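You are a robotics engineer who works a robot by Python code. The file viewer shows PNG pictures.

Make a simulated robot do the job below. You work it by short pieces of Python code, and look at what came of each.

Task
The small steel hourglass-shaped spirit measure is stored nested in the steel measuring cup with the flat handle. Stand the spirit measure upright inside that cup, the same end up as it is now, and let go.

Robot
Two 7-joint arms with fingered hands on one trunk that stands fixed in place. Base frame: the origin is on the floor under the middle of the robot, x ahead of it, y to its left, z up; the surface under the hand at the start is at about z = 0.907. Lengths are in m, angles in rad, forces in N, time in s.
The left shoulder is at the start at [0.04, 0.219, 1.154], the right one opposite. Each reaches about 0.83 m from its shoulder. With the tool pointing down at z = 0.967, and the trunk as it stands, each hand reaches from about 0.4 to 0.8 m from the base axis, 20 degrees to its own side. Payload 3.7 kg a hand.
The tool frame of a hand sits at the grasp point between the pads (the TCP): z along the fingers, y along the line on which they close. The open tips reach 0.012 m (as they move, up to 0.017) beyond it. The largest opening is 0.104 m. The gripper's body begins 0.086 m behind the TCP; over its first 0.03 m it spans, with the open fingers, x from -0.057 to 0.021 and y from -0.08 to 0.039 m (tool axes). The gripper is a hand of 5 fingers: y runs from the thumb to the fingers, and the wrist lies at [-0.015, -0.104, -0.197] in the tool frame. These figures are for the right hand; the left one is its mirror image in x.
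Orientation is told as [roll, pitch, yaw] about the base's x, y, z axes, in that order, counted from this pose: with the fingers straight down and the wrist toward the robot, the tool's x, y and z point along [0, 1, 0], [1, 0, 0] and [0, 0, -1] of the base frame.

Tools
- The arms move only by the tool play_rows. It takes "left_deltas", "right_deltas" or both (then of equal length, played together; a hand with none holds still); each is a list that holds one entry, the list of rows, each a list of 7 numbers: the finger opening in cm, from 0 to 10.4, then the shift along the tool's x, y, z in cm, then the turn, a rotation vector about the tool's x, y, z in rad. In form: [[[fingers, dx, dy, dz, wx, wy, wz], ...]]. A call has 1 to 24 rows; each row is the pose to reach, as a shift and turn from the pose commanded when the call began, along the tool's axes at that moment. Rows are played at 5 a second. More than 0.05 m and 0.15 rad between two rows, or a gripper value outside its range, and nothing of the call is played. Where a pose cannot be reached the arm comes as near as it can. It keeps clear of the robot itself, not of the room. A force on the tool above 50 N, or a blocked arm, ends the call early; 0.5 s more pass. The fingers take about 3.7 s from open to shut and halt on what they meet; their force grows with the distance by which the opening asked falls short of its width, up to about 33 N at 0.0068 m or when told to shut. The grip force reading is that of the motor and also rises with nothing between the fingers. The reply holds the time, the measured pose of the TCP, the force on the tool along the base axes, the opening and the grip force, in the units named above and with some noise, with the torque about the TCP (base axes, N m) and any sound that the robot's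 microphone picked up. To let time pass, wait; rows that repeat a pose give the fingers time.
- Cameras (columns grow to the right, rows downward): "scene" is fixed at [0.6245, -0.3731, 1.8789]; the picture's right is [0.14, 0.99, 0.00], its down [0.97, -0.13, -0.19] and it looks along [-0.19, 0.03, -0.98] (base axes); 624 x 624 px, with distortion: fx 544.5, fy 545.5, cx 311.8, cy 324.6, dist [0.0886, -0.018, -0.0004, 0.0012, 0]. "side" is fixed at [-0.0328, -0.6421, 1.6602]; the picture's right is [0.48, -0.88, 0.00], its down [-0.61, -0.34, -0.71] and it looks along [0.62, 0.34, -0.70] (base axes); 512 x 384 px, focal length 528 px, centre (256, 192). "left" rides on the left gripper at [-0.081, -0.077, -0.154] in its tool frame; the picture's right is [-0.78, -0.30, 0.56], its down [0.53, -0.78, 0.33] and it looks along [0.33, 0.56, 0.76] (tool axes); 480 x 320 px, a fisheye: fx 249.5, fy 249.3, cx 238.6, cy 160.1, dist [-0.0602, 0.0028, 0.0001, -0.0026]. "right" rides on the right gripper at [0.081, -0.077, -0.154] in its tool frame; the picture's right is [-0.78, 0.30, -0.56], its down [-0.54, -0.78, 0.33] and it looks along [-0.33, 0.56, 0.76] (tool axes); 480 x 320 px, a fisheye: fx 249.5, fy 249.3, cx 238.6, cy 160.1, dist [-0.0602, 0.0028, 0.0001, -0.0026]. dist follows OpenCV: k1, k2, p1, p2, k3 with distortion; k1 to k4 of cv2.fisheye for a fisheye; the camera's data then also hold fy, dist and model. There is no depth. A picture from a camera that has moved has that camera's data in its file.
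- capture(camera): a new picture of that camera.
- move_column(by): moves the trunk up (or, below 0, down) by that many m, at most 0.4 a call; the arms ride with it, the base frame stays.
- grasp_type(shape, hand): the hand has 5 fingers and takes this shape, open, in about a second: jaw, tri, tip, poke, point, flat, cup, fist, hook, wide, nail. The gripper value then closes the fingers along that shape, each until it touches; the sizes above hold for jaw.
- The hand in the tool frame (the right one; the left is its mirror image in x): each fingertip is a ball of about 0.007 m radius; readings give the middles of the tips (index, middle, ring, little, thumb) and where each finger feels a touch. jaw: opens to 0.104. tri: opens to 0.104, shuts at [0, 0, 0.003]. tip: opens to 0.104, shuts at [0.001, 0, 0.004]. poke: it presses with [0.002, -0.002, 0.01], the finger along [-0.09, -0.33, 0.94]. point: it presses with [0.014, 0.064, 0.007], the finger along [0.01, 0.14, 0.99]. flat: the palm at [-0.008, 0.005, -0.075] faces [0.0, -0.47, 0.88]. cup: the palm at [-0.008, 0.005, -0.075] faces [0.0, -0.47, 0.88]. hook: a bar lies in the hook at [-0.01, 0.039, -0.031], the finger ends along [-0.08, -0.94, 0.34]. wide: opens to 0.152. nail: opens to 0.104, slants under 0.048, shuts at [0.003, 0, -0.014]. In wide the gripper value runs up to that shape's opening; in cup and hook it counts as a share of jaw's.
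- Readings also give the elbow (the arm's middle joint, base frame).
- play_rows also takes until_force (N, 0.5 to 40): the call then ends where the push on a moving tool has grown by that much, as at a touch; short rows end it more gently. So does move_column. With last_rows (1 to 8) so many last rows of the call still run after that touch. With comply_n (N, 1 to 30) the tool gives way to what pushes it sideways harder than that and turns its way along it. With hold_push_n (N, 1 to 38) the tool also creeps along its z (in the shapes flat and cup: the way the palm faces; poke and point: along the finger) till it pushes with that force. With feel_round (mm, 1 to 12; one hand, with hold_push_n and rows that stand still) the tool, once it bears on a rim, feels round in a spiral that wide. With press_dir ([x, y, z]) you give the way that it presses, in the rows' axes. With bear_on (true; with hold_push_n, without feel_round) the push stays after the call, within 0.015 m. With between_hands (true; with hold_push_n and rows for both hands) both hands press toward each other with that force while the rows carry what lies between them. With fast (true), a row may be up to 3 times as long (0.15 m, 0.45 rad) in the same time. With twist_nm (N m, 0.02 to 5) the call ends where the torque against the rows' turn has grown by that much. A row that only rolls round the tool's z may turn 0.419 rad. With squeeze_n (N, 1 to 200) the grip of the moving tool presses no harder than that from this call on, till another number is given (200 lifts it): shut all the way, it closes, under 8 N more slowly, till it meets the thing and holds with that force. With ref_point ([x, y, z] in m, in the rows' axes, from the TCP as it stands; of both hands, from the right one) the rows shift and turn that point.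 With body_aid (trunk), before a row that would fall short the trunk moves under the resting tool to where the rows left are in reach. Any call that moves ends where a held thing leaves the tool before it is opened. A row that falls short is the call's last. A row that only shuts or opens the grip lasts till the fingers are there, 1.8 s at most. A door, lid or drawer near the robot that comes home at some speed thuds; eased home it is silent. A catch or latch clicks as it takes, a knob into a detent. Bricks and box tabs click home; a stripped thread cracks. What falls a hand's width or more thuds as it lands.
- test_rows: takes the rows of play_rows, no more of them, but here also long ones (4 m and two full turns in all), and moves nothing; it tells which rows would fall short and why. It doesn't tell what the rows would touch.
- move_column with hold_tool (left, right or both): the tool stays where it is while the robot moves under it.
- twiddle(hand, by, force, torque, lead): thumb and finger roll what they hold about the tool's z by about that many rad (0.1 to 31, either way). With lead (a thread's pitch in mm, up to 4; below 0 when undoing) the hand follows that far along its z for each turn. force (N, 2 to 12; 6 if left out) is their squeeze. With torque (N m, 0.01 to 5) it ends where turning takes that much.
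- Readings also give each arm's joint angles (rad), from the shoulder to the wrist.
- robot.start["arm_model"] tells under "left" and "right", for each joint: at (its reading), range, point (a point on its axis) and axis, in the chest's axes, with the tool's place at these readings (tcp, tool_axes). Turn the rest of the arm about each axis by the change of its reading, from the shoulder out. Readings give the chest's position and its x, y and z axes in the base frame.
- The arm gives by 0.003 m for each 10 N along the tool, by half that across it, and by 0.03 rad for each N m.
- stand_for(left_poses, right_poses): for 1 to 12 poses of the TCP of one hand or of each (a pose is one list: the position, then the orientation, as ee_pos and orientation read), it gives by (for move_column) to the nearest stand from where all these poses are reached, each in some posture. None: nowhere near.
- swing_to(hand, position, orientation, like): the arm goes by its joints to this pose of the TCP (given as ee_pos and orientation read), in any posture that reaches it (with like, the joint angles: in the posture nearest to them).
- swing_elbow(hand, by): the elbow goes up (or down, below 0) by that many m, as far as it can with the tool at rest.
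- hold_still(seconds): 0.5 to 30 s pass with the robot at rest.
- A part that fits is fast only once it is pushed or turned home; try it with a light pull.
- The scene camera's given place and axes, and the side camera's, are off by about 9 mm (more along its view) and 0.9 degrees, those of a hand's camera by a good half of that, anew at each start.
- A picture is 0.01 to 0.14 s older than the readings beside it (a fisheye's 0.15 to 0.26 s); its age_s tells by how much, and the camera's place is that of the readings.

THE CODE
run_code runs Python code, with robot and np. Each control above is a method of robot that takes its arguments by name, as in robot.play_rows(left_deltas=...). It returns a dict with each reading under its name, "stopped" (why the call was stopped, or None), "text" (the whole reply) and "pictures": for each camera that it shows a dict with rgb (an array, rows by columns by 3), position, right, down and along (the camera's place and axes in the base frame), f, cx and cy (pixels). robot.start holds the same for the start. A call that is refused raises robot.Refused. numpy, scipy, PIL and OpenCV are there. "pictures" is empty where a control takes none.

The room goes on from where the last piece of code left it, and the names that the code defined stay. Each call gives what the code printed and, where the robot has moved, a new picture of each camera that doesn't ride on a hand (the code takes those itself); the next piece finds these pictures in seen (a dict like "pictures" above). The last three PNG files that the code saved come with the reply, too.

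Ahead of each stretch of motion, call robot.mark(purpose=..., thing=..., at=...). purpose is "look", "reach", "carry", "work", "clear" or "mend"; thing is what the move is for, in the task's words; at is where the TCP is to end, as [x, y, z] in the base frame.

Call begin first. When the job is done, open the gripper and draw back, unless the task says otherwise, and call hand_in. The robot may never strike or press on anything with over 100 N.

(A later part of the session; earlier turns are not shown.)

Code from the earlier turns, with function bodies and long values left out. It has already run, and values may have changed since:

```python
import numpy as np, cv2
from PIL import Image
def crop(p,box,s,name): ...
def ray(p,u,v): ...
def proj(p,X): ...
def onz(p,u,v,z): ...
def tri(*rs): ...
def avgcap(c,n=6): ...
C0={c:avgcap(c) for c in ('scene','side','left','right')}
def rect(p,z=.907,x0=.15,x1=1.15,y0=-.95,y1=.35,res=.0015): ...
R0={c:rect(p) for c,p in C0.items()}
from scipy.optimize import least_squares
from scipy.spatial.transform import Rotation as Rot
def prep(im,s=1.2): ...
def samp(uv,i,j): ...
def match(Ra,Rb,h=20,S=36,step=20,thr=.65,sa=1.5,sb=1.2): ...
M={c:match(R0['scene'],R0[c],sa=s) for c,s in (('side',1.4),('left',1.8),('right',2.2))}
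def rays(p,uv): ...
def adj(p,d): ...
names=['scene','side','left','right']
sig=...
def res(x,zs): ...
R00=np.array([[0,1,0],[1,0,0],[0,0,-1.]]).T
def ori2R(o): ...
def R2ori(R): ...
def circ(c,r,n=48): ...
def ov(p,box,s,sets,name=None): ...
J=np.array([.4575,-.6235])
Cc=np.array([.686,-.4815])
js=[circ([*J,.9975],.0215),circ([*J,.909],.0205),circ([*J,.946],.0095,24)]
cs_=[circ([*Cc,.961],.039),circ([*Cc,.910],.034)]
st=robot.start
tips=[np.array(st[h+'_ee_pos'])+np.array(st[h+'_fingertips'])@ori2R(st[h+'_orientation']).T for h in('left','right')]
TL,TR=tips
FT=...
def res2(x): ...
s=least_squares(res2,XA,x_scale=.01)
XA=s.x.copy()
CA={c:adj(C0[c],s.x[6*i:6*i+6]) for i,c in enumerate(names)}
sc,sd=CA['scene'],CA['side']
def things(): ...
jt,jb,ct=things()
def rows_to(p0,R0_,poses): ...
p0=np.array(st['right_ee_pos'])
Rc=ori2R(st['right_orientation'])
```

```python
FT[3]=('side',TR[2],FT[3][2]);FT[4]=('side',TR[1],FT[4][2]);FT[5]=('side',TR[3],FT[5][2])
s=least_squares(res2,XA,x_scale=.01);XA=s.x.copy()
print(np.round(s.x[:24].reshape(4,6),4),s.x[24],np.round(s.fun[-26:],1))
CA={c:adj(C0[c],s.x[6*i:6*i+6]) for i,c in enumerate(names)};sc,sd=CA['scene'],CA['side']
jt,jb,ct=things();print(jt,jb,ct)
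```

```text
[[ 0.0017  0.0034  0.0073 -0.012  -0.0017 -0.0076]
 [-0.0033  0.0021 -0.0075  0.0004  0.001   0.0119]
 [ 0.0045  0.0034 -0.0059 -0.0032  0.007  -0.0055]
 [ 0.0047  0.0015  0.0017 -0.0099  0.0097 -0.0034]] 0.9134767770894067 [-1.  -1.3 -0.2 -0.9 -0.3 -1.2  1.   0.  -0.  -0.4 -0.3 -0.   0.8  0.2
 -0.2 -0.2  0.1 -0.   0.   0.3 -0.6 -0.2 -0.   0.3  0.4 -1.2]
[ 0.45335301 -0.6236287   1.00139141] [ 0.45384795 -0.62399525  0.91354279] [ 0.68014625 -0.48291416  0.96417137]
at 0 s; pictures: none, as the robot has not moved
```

```python
from scipy.spatial.transform import Slerp
from scipy.special import comb
cmd={'p':p0.copy(),'R':Rc.copy(),'g':10.4}
def ease(n): t=np.arange(1,n+1)/n; return t*t*(3-2*t)
def path(ctrl,R1,g1,n):
    ctrl=np.array([cmd['p']]+[np.array(c,float) for c in ctrl]);k=len(ctrl)-1
    tt=np.linspace(0,1,400);B=sum(comb(k,i)*(tt**i*(1-tt)**(k-i))[:,None]*ctrl[i] for i in range(k+1))
    L=np.r_[0,np.cumsum(np.linalg.norm(np.diff(B,axis=0),axis=1))];L=L/L[-1] if L[-1]>1e-9 else tt
    sl=Slerp([0,1],Rot.from_matrix([cmd['R'],R1]))
    return [(cmd['g']+(g1-cmd['g'])*e,np.array([np.interp(e,L,B[:,i]) for i in range(3)]),sl(e).as_matrix()) for e in ease(n)]
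def play(poses,**kw):
    r=robot.play_rows(right_deltas=[rows_to(cmd['p'],cmd['R'],poses)],**kw)
    cmd['g'],cmd['p'],cmd['R']=poses[-1]
    if r['stopped']: cmd['p']=np.array(r['right_ee_pos']);cmd['R']=ori2R(r['right_orientation'])
    print('\n'.join(l for l in r['text'].split('\n') if not l.startswith('left_')))
    return r
RG=ori2R([0,0,-.5])
goal=np.array([.4545,-.6237,.982])+RG[:,0]*.002
robot.mark(purpose='reach',thing='the steel spirit measure',at=goal.round(4).tolist())
r=robot.grasp_type(shape='tri',hand='right');print(r['right_fingertips'])
pre=np.r_[goal[:2],1.045]
r=play(path([[pre[0]-.01,pre[1]+.012,1.16],pre],RG,8.0,15))
H1=avgcap('right');crop(H1,(0,0,480,320),3,'a.png');r1=r
```

```text
[[0.0098, 0.0585, 0.0032], [-0.0094, 0.0596, 0.0036], [-0.0242, -0.0074, -0.0532], [-0.0373, -0.0087, -0.0551], [-0.0002, -0.0585, 0.0028]]
clock: 4.5
right_ee_pos: [0.4561, -0.6219, 1.0445]
right_orientation: [0.0, 0.005, -0.496]
right_contact_force: [-0.9, 0.0, -0.1]
right_ft_torque: [0.02, -0.04, 0.0]
right_grip_width: 0.0792
right_grasp_force: 0.2
right_shape: tri
right_fingertips: [[0.0091, 0.047, 0.0028], [-0.0084, 0.0469, 0.0041], [-0.0251, -0.0064, -0.0554], [-0.037, -0.0075, -0.0619], [-0.0005, -0.0489, 0.0032]]
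right_joint angles: [-0.141, 1.78, 0.185, 1.412, 1.51, -1.051, 0.436]
right_elbow: [0.0695, -0.5291, 1.2225]
right joints allow a turn about the tool's z of: [2.094, -1.222]
trunk travel left (down, up): [-0.391, 0.08]
chest position: [0.0023, -0.0025, 1.154]
chest axes: [[1.0, 0.0, -0.0013], [0.0, 1.0, 0.0025], [0.0013, -0.0025, 1.0]]
at 4 s; pictures: scene, side, a.png
```

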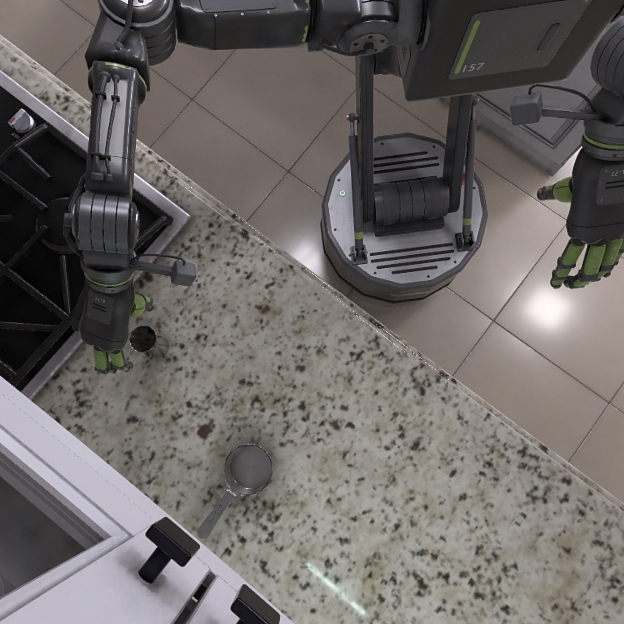

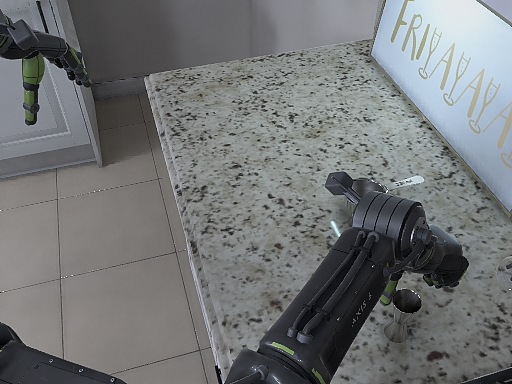

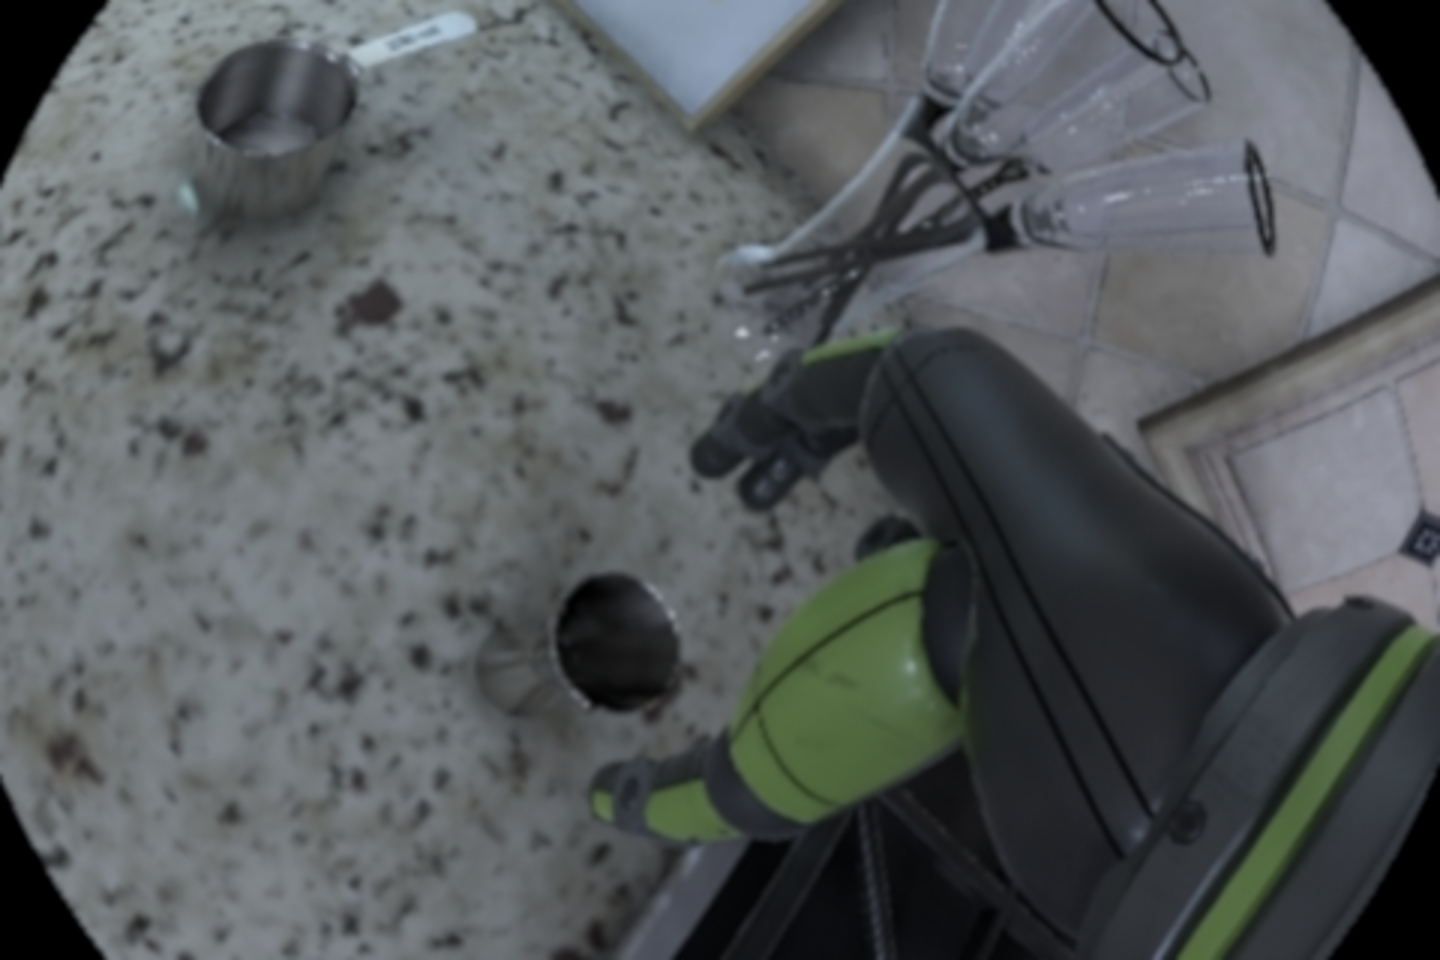

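```python
zc=XA[24]
kw=dict(z=zc,x0=.2,x1=.9,y0=-.9,y1=-.25,res=.0012)
Rs=rect(sc,**kw);Rh=rect(adj(H1,XA[18:24]),**kw)
M1=match(Rs,Rh,h=20,S=16,step=16,sa=1.5)
T1=np.array(r1['right_ee_pos'])+np.array(r1['right_fingertips'])@ori2R(r1['right_orientation']).T
def res3(x):
    r=[res2(x[:25])]
    h=adj(H1,x[18:24]+x[25:31]);scn=adj(C0['scene'],x[:6])
    d=rays(scn,M1[:,:2]);o=scn['position'];W=o+d*((x[24]-o[2])/d[:,2:])
    r.append(((proj(h,W)-M1[:,2:])/.4).ravel())
    r.append(x[25:31]/([.0007]*3+[.002]*3))
    for X,uv in ((T1[0],(717/3,453/3)),(T1[1],(763/3,487/3))): r.append((proj(h,X)[0]-(np.array(uv)-.5))/1.5)
    return np.concatenate(r)
s=least_squares(res3,np.r_[XA,np.zeros(6)],x_scale=.01);XB=s.x.copy()
print(np.round(s.x[:24].reshape(4,6),4),s.x[24:].round(4),np.round(s.fun[-4:],1))
CA={c:adj(C0[c],s.x[6*i:6*i+6]) for i,c in enumerate(names)};sc,sd=CA['scene'],CA['side'];h1=adj(H1,XB[18:24]+XB[25:31])
jt,jb,ct=things();print(jt,jb,ct);zc=XB[24]
print(tri(ray(sc,110+32.9-.5,305+33.8-.5),ray(sd,365+41.8-.5,275+25.8-.5),ray(h1,617/3-.5,642/3-.5)))
print('flute',tri(ray(CA['right'],803/2,338/2),ray(h1,1260/3,198/3)),tri(ray(CA['right'],774/2,270/2),ray(h1,1135/3,10/3)))
ov(h1,(40,0,300,300),4,[circ(jt,.0215),circ(jb,.02),circ(ct,.039),circ([*ct[:2],zc],.034),T1],'a.png')
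```

```text
268 261
[[ 0.0012  0.005   0.0085 -0.0104 -0.0003 -0.0103]
 [-0.0023  0.0022 -0.0052  0.0008 -0.0009  0.0102]
 [ 0.0046  0.0036 -0.0057 -0.0049  0.0062 -0.0071]
 [ 0.0049  0.0012  0.0024 -0.0085  0.0082 -0.0051]] [ 9.137e-01  8.000e-04 -1.000e-04 -2.000e-04  6.000e-04  1.500e-03
  1.200e-03] [-0.2 -0.3 -0.6 -0. ]
[ 0.4543752  -0.62235456  1.00130334] [ 0.45479878 -0.62260663  0.91372297] [ 0.68032649 -0.48131173  0.96427129]
(array([ 0.45442381, -0.622291  ,  1.0011331 ]), [np.float64(0.00019717725803265957), np.float64(3.72239191479955e-05), np.float64(0.00017984243496423595)])
flute (array([ 0.57442851, -0.80110424,  1.19382653]), [np.float64(0.0018371267763543642), np.float64(0.0018371267763543184)]) (array([ 0.61484299, -0.71511892,  1.19528373]), [np.float64(0.00025390731668978864), np.float64(0.00025390731668987267)])
at 4 s; pictures: a.png
```

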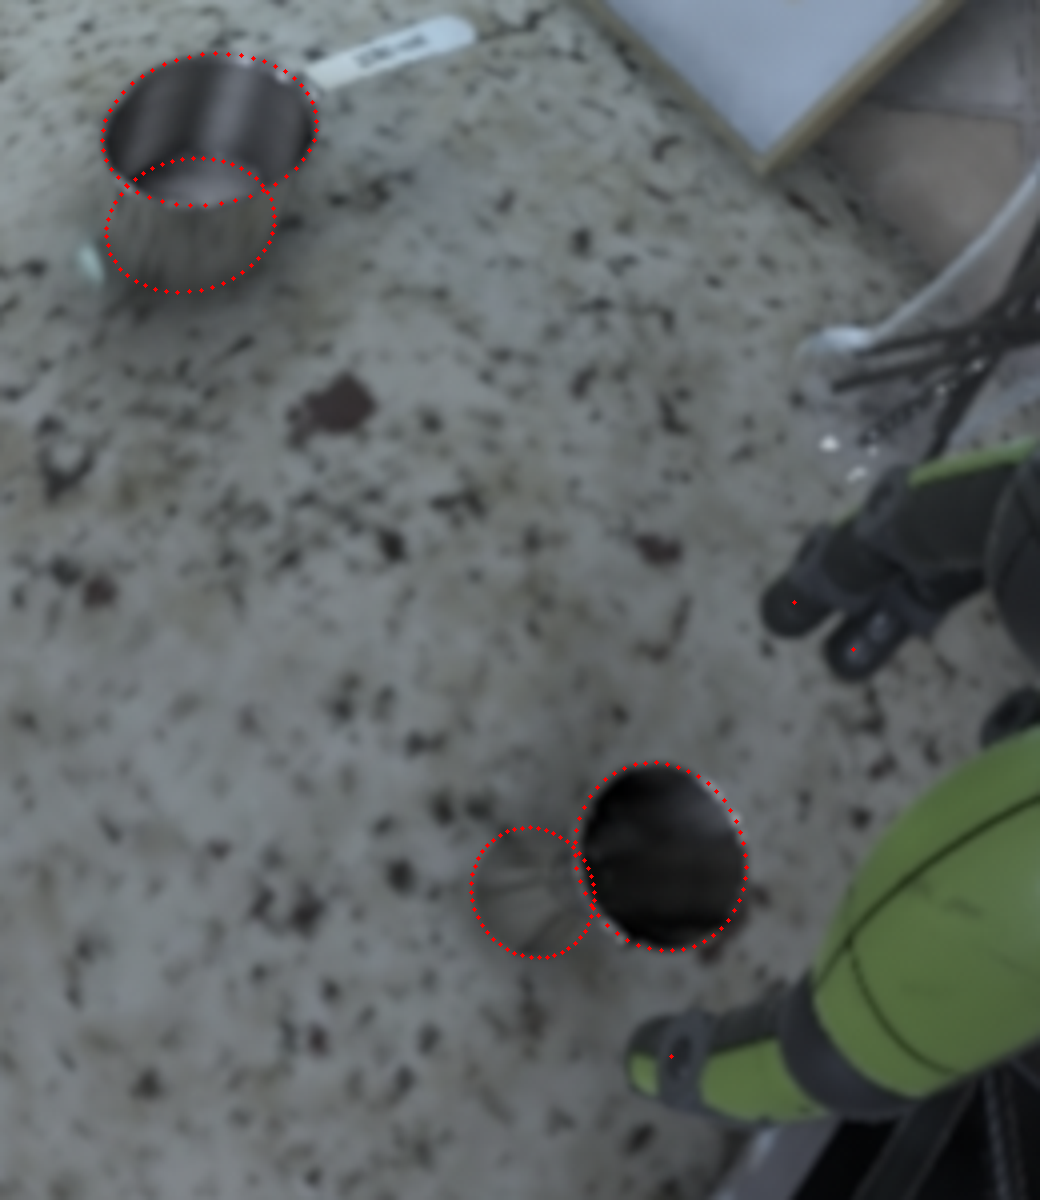

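```python
goal=np.array([.4545,-.6224,.987])
robot.mark(purpose='reach',thing='the steel spirit measure',at=goal.tolist())
ps=path([goal],RG,5.8,7)
ps+=[(4.6,goal,RG),(0.,goal,RG)]
r=play(ps,squeeze_n=8);r2=r
H2=avgcap('right');h2=adj(H2,XB[18:24])
T2=np.array(r['right_ee_pos'])+np.array(r['right_fingertips'])@ori2R(r['right_orientation']).T
ov(h2,(130,110,330,290),5,[circ(jt,.0215),circ(jb,.02),T2],'a.png')
S2=adj(avgcap('side',3),XB[6:12]);ov(S2,(355,255,465,355),8,[circ(jt,.0215),circ(jb,.02),T2],'b.png')
```

```text
clock: 9.3
right_ee_pos: [0.4553, -0.6207, 0.9906]
right_orientation: [0.0, 0.005, -0.494]
right_contact_force: [1.3, 0.0, -0.4]
right_mean force: [-0.11, -0.04, -0.03]
right_ft_torque: [0.0, 0.02, 0.0]
right_grip_width: 0.0266
right_grasp_force: 5.9
right_shape: tri
right_fingertips: [[0.0088, 0.0186, 0.0035], [-0.0084, 0.021, 0.0041], [-0.0252, -0.006, -0.064], [-0.0375, -0.0066, -0.0706], [0.0003, -0.0223, 0.0035]]
right_touch: [[0.0061, 0.0138, 0.0032], [-0.0074, 0.0157, 0.0032], -, -, [-0.0004, -0.0176, 0.002]]
right_joint angles: [-0.155, 1.689, 0.129, 1.459, 1.403, -0.974, 0.489]
right_elbow: [0.0678, -0.5352, 1.1893]
right joints allow a turn about the tool's z of: [1.92, -1.222]
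trunk travel left (down, up): [-0.391, 0.08]
chest position: [0.0023, -0.0026, 1.154]
chest axes: [[1.0, 0.0, -0.0013], [0.0, 1.0, 0.0026], [0.0013, -0.0026, 1.0]]
at 9 s; pictures: scene, side, a.png, b.png
```

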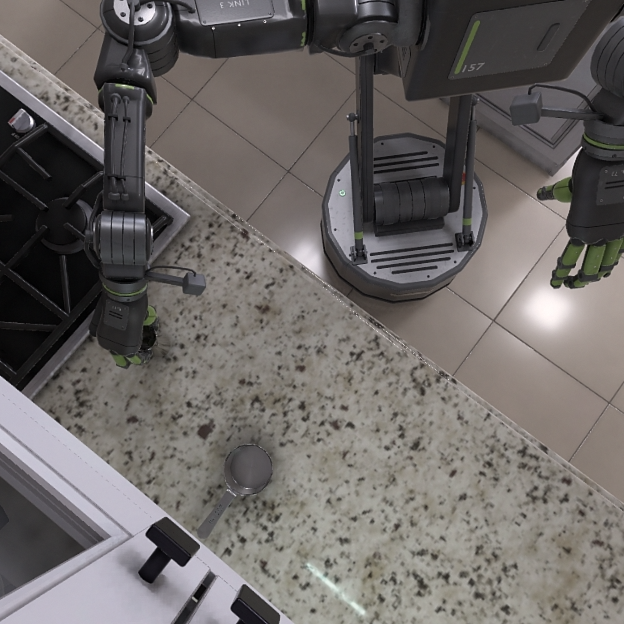

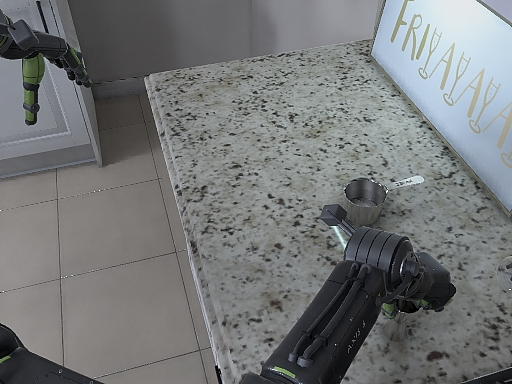

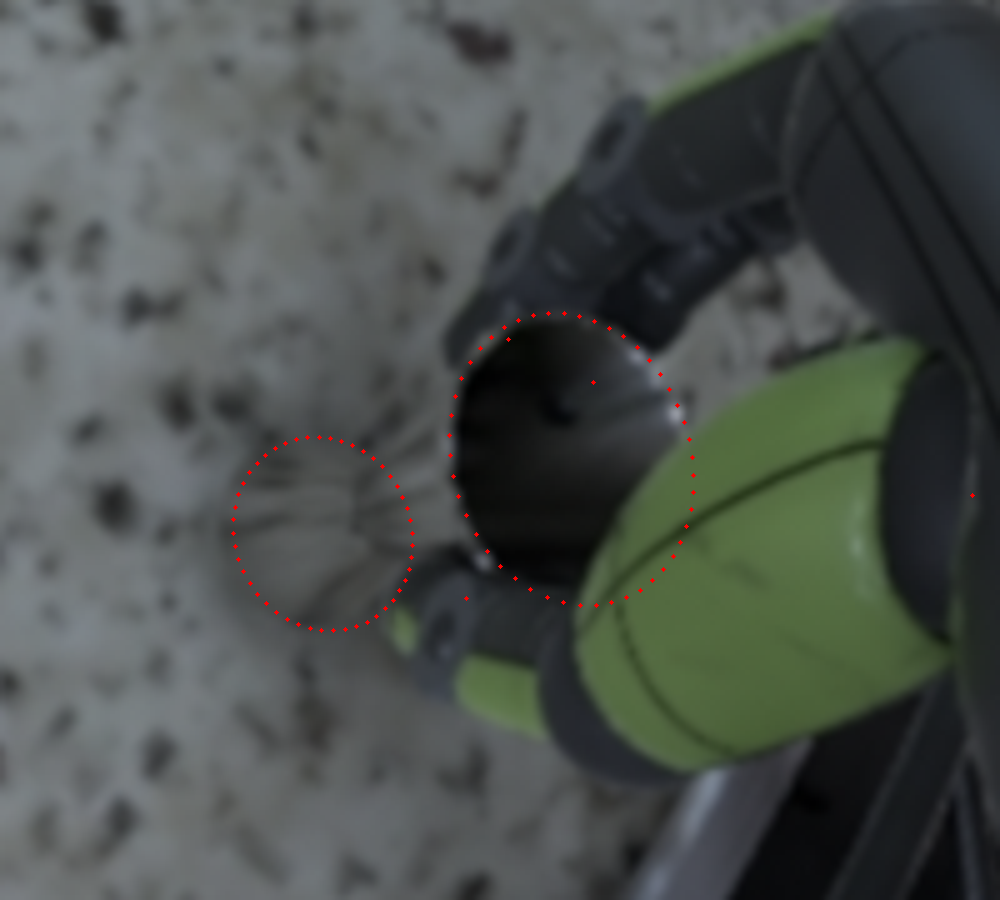

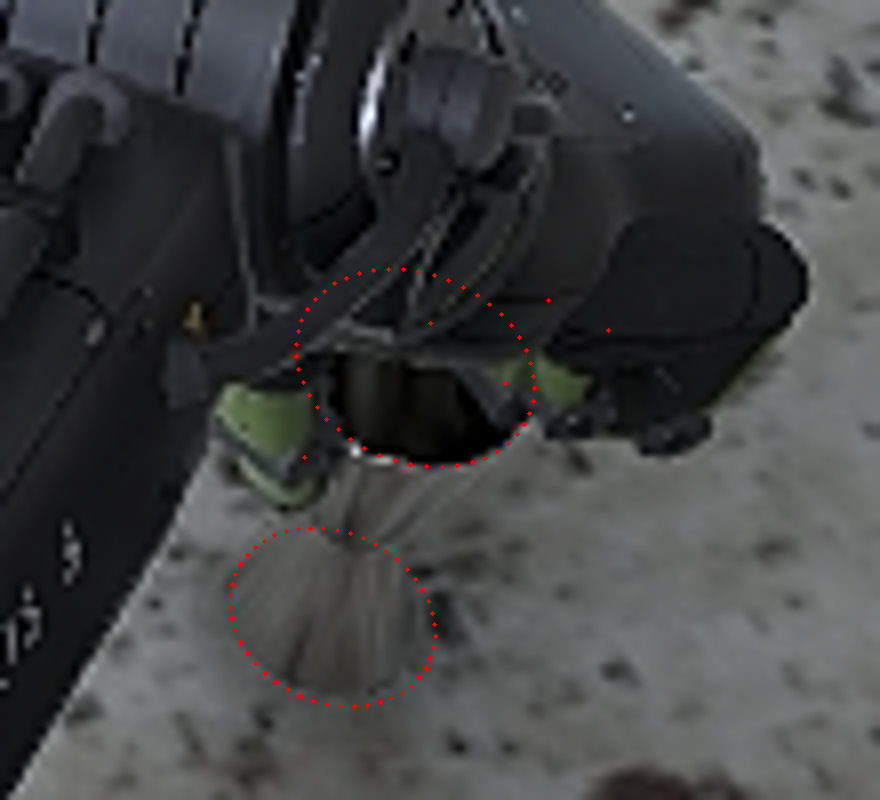

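```python
RP=ori2R([0,0,-.35])
place=np.array([ct[0],ct[1],.989])
robot.mark(purpose='carry',thing='the steel spirit measure',at=place.round(4).tolist())
over=np.r_[place[:2],1.06]
ps=path([[*goal[:2],1.10],[goal[0]+.03,goal[1]+.02,1.09],[over[0]-.02,over[1]-.012,1.10],over],RP,0.,18)
print(np.array([p for _,p,_ in ps]).round(3))
r=play(ps);r3=r
H3=avgcap('right');h3=adj(H3,XB[18:24])
def rel(X,ra,rb): return (np.atleast_2d(X)-ra['right_ee_pos'])@ori2R(ra['right_orientation'])@ori2R(rb['right_orientation']).T+rb['right_ee_pos']
sets=[rel(circ(jt,.0215),r2,r3),rel(circ(jb,.02),r2,r3),circ(ct,.039),circ([*ct[:2],zc],.034)]
print(rel(jb,r2,r3),ct)
ov(h3,(110,110,310,290),5,sets,'a.png')
S3=adj(avgcap('side',3),XB[6:12]);ov(S3,(320,130,440,240),8,sets,'b.png')
```

```text
[[ 0.455 -0.622  0.99 ]
 [ 0.455 -0.622  0.999]
 [ 0.455 -0.622  1.012]
 [ 0.457 -0.621  1.029]
 [ 0.463 -0.617  1.049]
 [ 0.476 -0.608  1.067]
 [ 0.496 -0.596  1.079]
 [ 0.518 -0.582  1.085]
 [ 0.542 -0.567  1.088]
 [ 0.566 -0.552  1.088]
 [ 0.589 -0.538  1.088]
 [ 0.611 -0.524  1.086]
 [ 0.631 -0.512  1.083]
 [ 0.649 -0.501  1.079]
 [ 0.663 -0.492  1.074]
 [ 0.673 -0.486  1.068]
 [ 0.679 -0.482  1.062]
 [ 0.68  -0.481  1.06 ]]
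clock: 13.3
right_ee_pos: [0.6812, -0.4798, 1.0622]
right_orientation: [0.0, 0.005, -0.353]
right_contact_force: [-0.5, 0.0, -1.0]
right_ft_torque: [0.01, 0.02, 0.01]
right_grip_width: 0.0269
right_grasp_force: 8.1
right_shape: tri
right_fingertips: [[0.0088, 0.0186, 0.0035], [-0.009, 0.0209, 0.0048], [-0.0256, -0.0053, -0.0667], [-0.0375, -0.0066, -0.0706], [0.0003, -0.0223, 0.0035]]
right_touch: [[0.0056, 0.0136, 0.0034], [-0.0092, 0.0161, 0.0023], -, -, [-0.0001, -0.0159, 0.0019]]
right_joint angles: [-1.136, 2.534, 0.712, 0.593, 2.119, -0.929, 0.225]
right_elbow: [0.2889, -0.3912, 1.2529]
right joints allow a turn about the tool's z of: [0.175, -0.175]
trunk travel left (down, up): [-0.391, 0.08]
chest position: [0.0034, -0.0023, 1.1545]
chest axes: [[1.0, 0.0, -0.0027], [0.0, 1.0, 0.0017], [0.0027, -0.0017, 1.0]]
[[ 0.6809717  -0.48175814  0.98532297]] [ 0.68032649 -0.48131173  0.96427129]
at 13 s; pictures: scene, side, a.png, b.png
```

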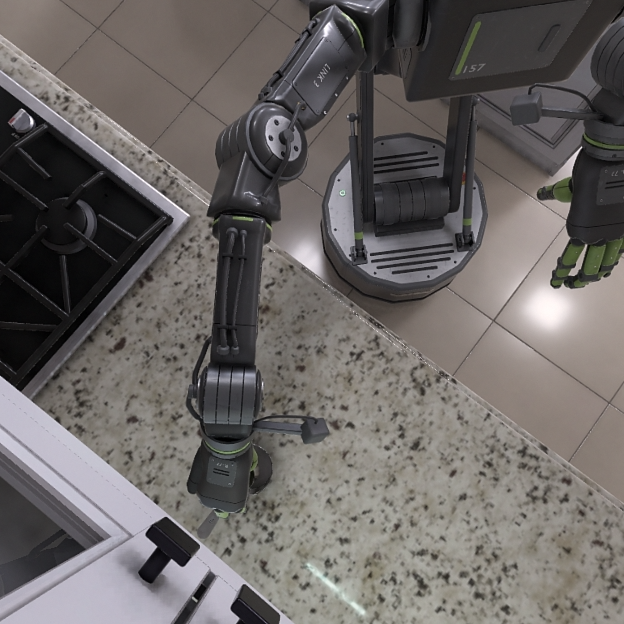

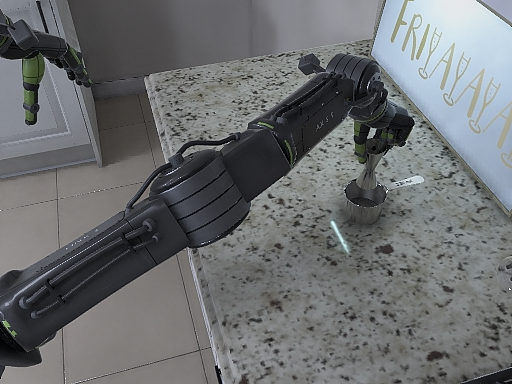

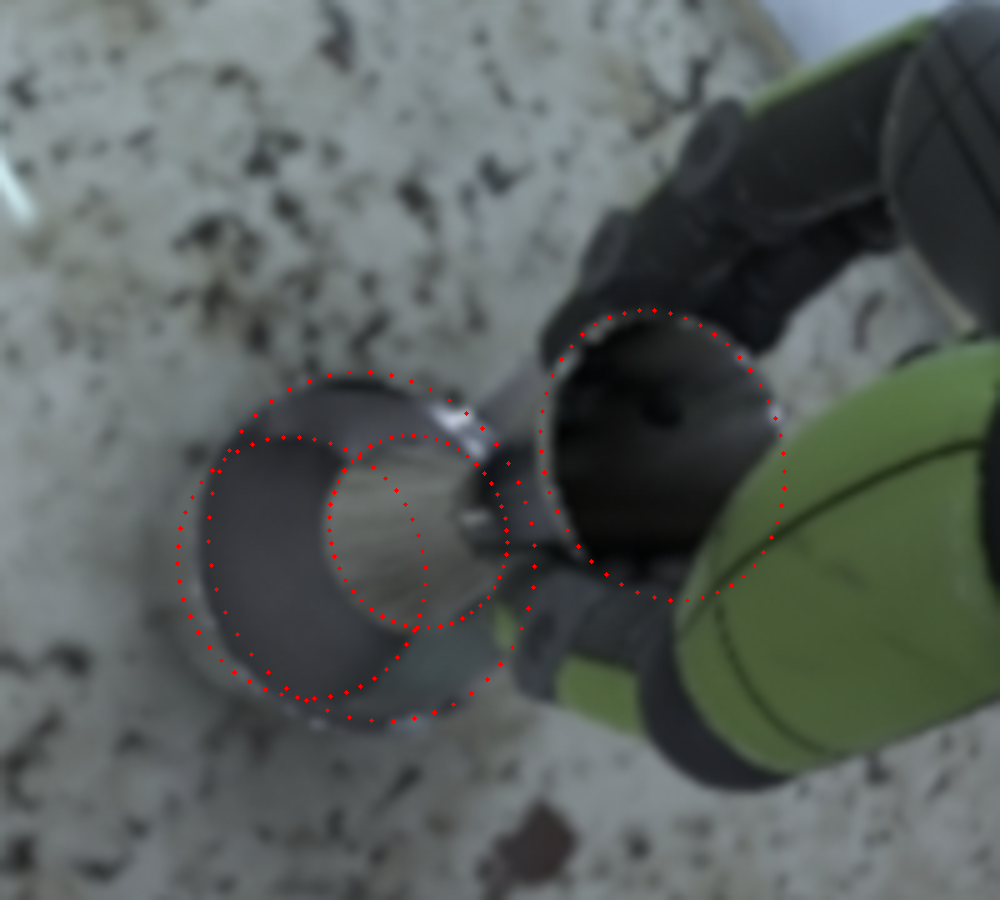

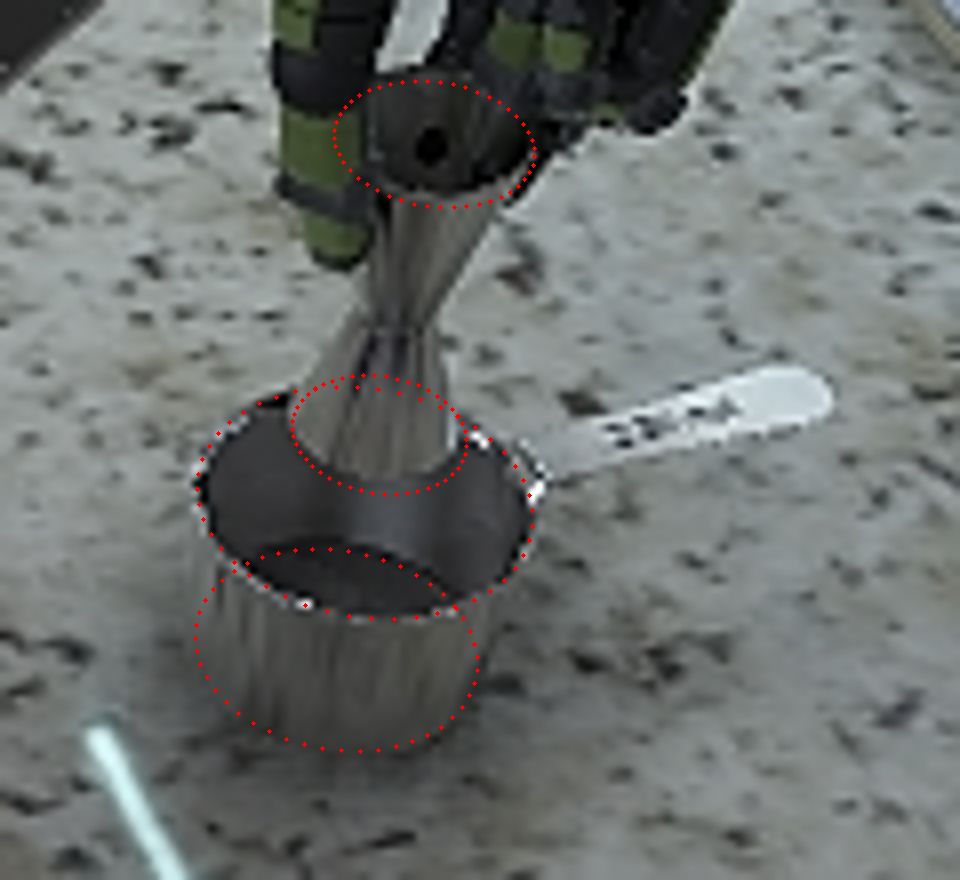

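```python
robot.mark(purpose='carry',thing='the steel spirit measure',at=place.round(4).tolist())
zs=list(np.arange(1.056,.9965,-.0049))+[.994,.992,.990,.9885,.987,.9855,.984]
r=play([(0.,np.r_[place[:2],z],RP) for z in zs],until_force=2.0);r4=r
print(r['stopped'])
H4=avgcap('right');h4=adj(H4,XB[18:24])
sets=[rel(circ(jt,.0215),r2,r4),rel(circ(jb,.02),r2,r4),circ(ct,.039),circ([*ct[:2],zc],.034)]
print(rel(jb,r2,r4),ct)
ov(h4,(110,110,310,290),5,sets,'a.png')
S4=adj(avgcap('side',3),XB[6:12]);ov(S4,(320,130,440,240),8,sets,'b.png')
```

```text
clock: 17.9
right_ee_pos: [0.6797, -0.4788, 0.9897]
right_orientation: [0.0, 0.002, -0.348]
right_contact_force: [-0.6, -0.1, -1.1]
right_ft_torque: [0.0, 0.05, 0.0]
right_grip_width: 0.0263
right_grasp_force: 7.8
right_shape: tri
right_fingertips: [[0.009, 0.0174, 0.0036], [-0.009, 0.0209, 0.0048], [-0.0256, -0.0053, -0.0667], [-0.0375, -0.0066, -0.0706], [0.0003, -0.0223, 0.0035]]
right_touch: [[0.0064, 0.0139, 0.0029], [-0.008, 0.0159, 0.0035], -, -, [0.0013, -0.0155, 0.0021]]
right_joint angles: [-1.157, 2.553, 0.424, 0.726, 2.354, -0.689, 0.236]
right_elbow: [0.2925, -0.3879, 1.248]
right joints allow a turn about the tool's z of: [0.175, 0.0]
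trunk travel left (down, up): [-0.391, 0.08]
chest position: [0.0033, -0.0022, 1.1544]
chest axes: [[1.0, 0.0, -0.0026], [0.0, 1.0, 0.0017], [0.0026, -0.0017, 1.0]]
stopped in row 20 (right hand): the force on the tool changed by as much as was asked; the commanded pose now lies on the row's line, as far along as the tool got
stopped in row 20 (right hand): the force on the tool changed by as much as was asked; the commanded pose now lies on the row's line, as far along as the tool got
[[ 0.67969829 -0.48083791  0.91282471]] [ 0.68032649 -0.48131173  0.96427129]
at 18 s; pictures: scene, side, a.png, b.png
```

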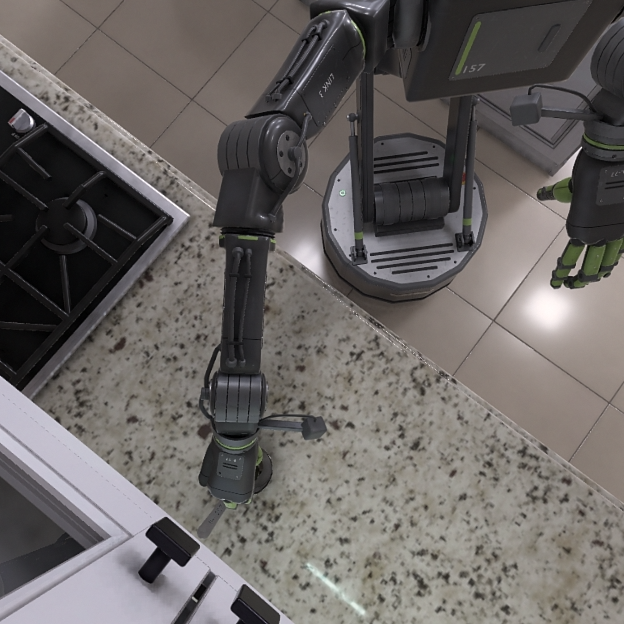

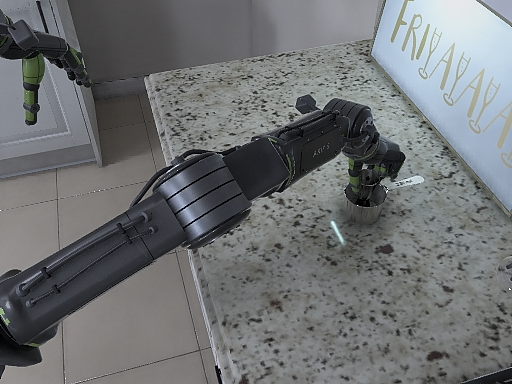

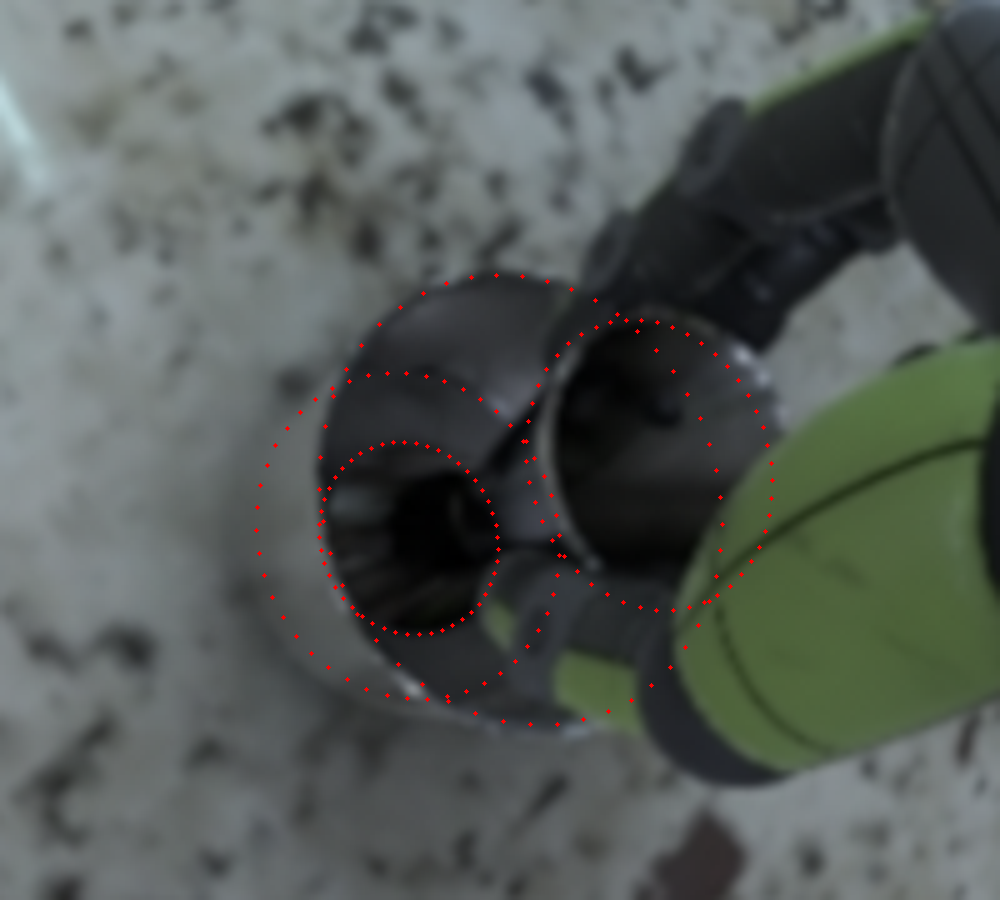

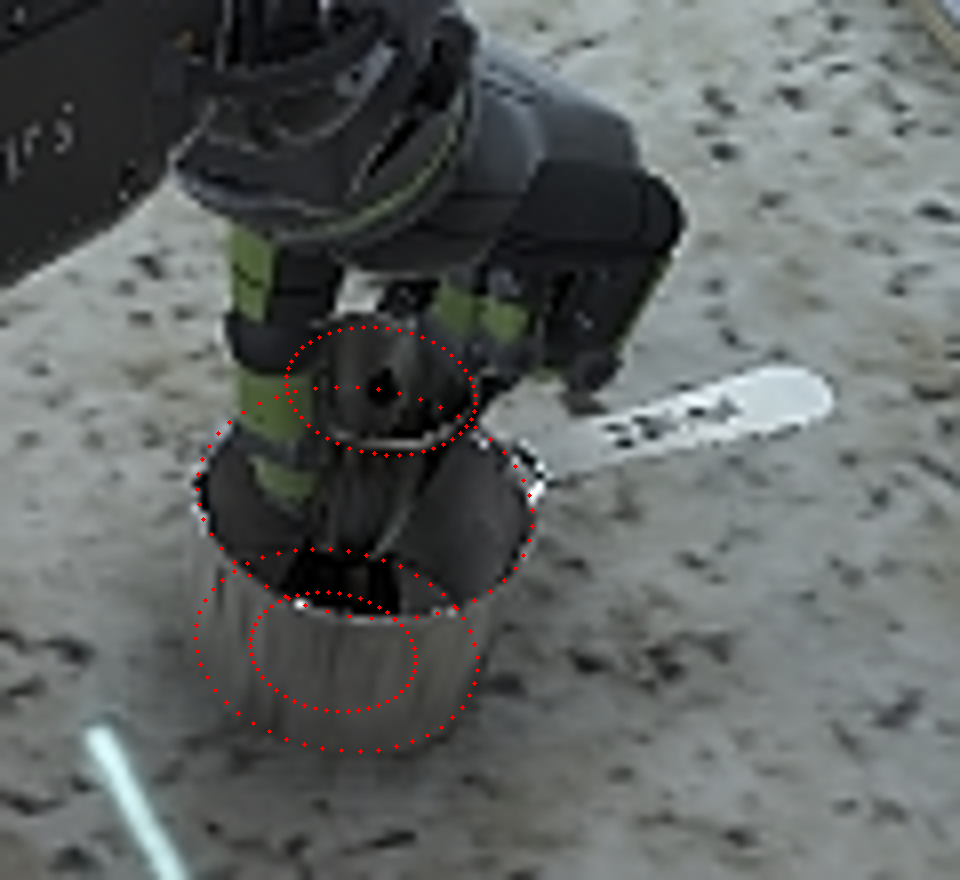

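```python
cmd['g']=6.8
pc=cmd['p'].copy();away=np.array([.57,-.45,1.12])
ps=[(6.8,pc,cmd['R'])]+path([[pc[0],pc[1],1.08],[pc[0],pc[1],1.11],away],cmd['R'],9.0,12)
t=robot.test_rows(right_deltas=[rows_to(cmd['p'],cmd['R'],ps)]);print(t['text'])
if 'every row is in reach' in t['text']:
    robot.mark(purpose='clear',thing='the steel spirit measure',at=away.tolist())
    r=play(ps);r5=r
    sets=[circ([ct[0],ct[1],jt[2]+.001],.0215),circ(ct,.039)]
    h5=adj(avgcap('right',3),XB[18:24]);ov(h5,(100,40,340,240),4,sets,'a.png')
    S5=adj(avgcap('side',3),XB[6:12]);ov(S5,(320,130,440,240),8,sets,'b.png')
    C5=adj(avgcap('scene',3),XB[:6]);ov(C5,(185,430,295,545),8,sets,'c.png')
```

```text
every row is in reach
right fingertips at the last pose, as now bent (base frame): [[0.589, -0.448, 1.115], [0.585, -0.466, 1.115], [0.555, -0.472, 1.185], [0.55, -0.483, 1.189], [0.548, -0.442, 1.116]]
clock: 21.6
right_ee_pos: [0.5684, -0.4497, 1.1192]
right_orientation: [0.0, -0.003, -0.349]
right_contact_force: [0.0, -1.0, 0.1]
right_ft_torque: [0.01, 0.01, 0.02]
right_grip_width: 0.0886
right_grasp_force: 0.0
right_shape: tri
right_fingertips: [[0.0093, 0.0513, 0.0037], [-0.0081, 0.0517, 0.004], [-0.0249, -0.0068, -0.0559], [-0.0361, -0.0086, -0.0631], [0.0001, -0.0525, 0.0033]]
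right_joint angles: [-0.532, 2.337, 0.38, 1.367, 1.911, -0.89, 0.599]
right_elbow: [0.1695, -0.4439, 1.3387]
right joints allow a turn about the tool's z of: [1.396, -1.396]
trunk travel left (down, up): [-0.391, 0.08]
chest position: [0.0026, -0.002, 1.1542]
chest axes: [[1.0, 0.0, -0.0018], [0.0, 1.0, 0.0018], [0.0018, -0.0018, 1.0]]
at 22 s; pictures: scene, side, a.png, b.png, c.png
```

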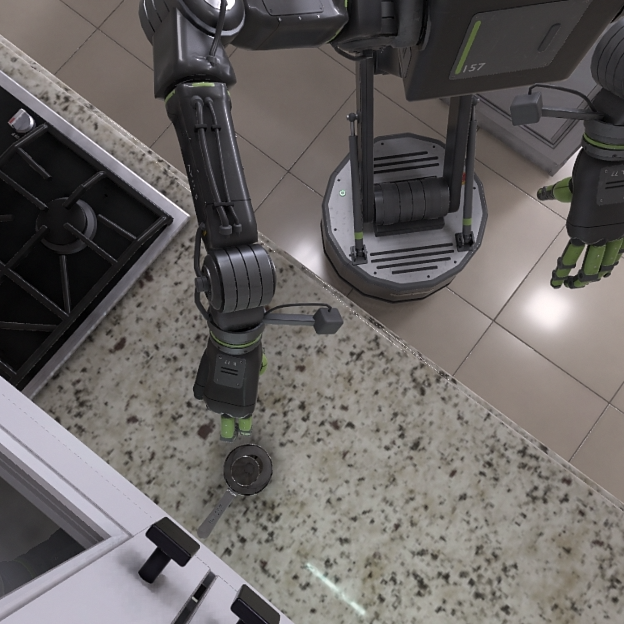

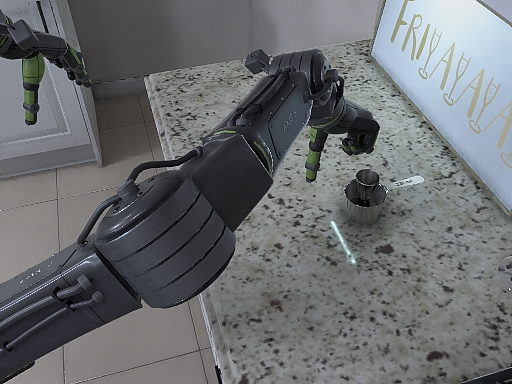

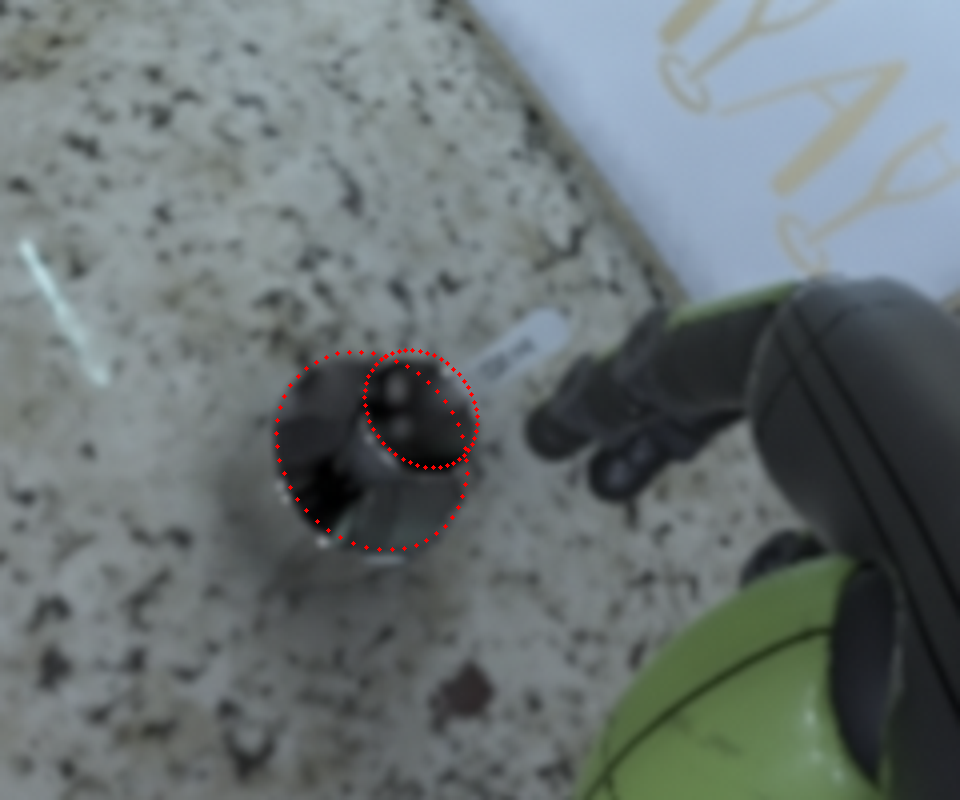

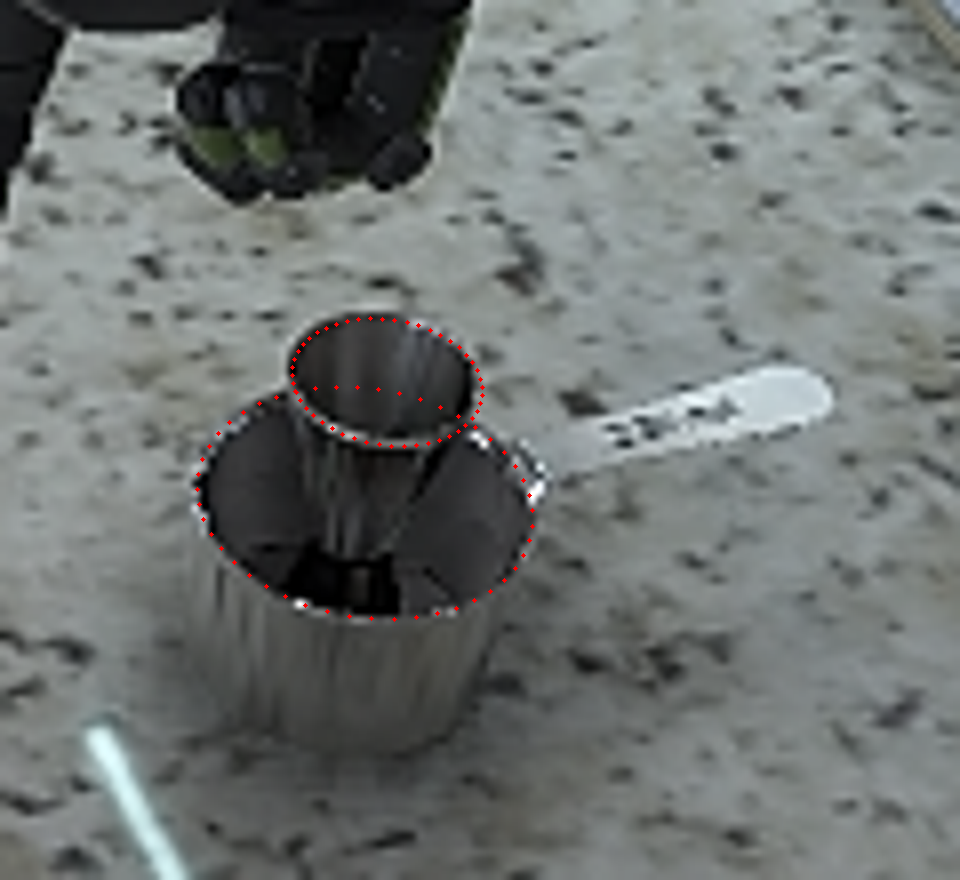

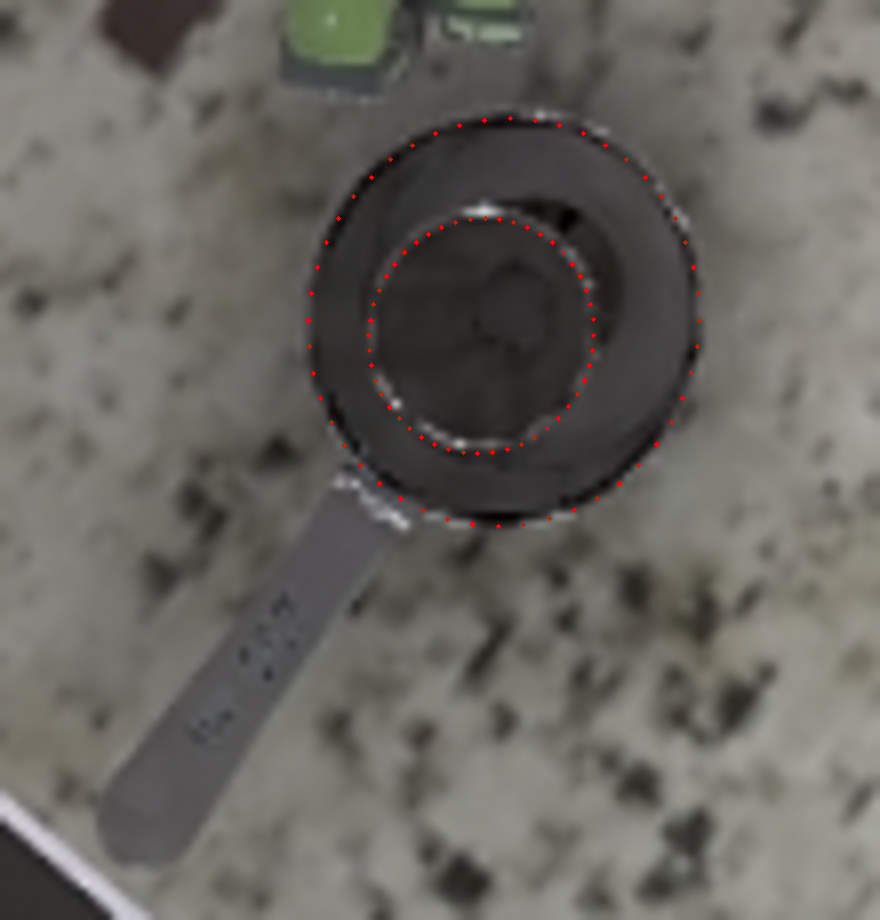

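Request:
hand_in()

```text
Handed in.
```

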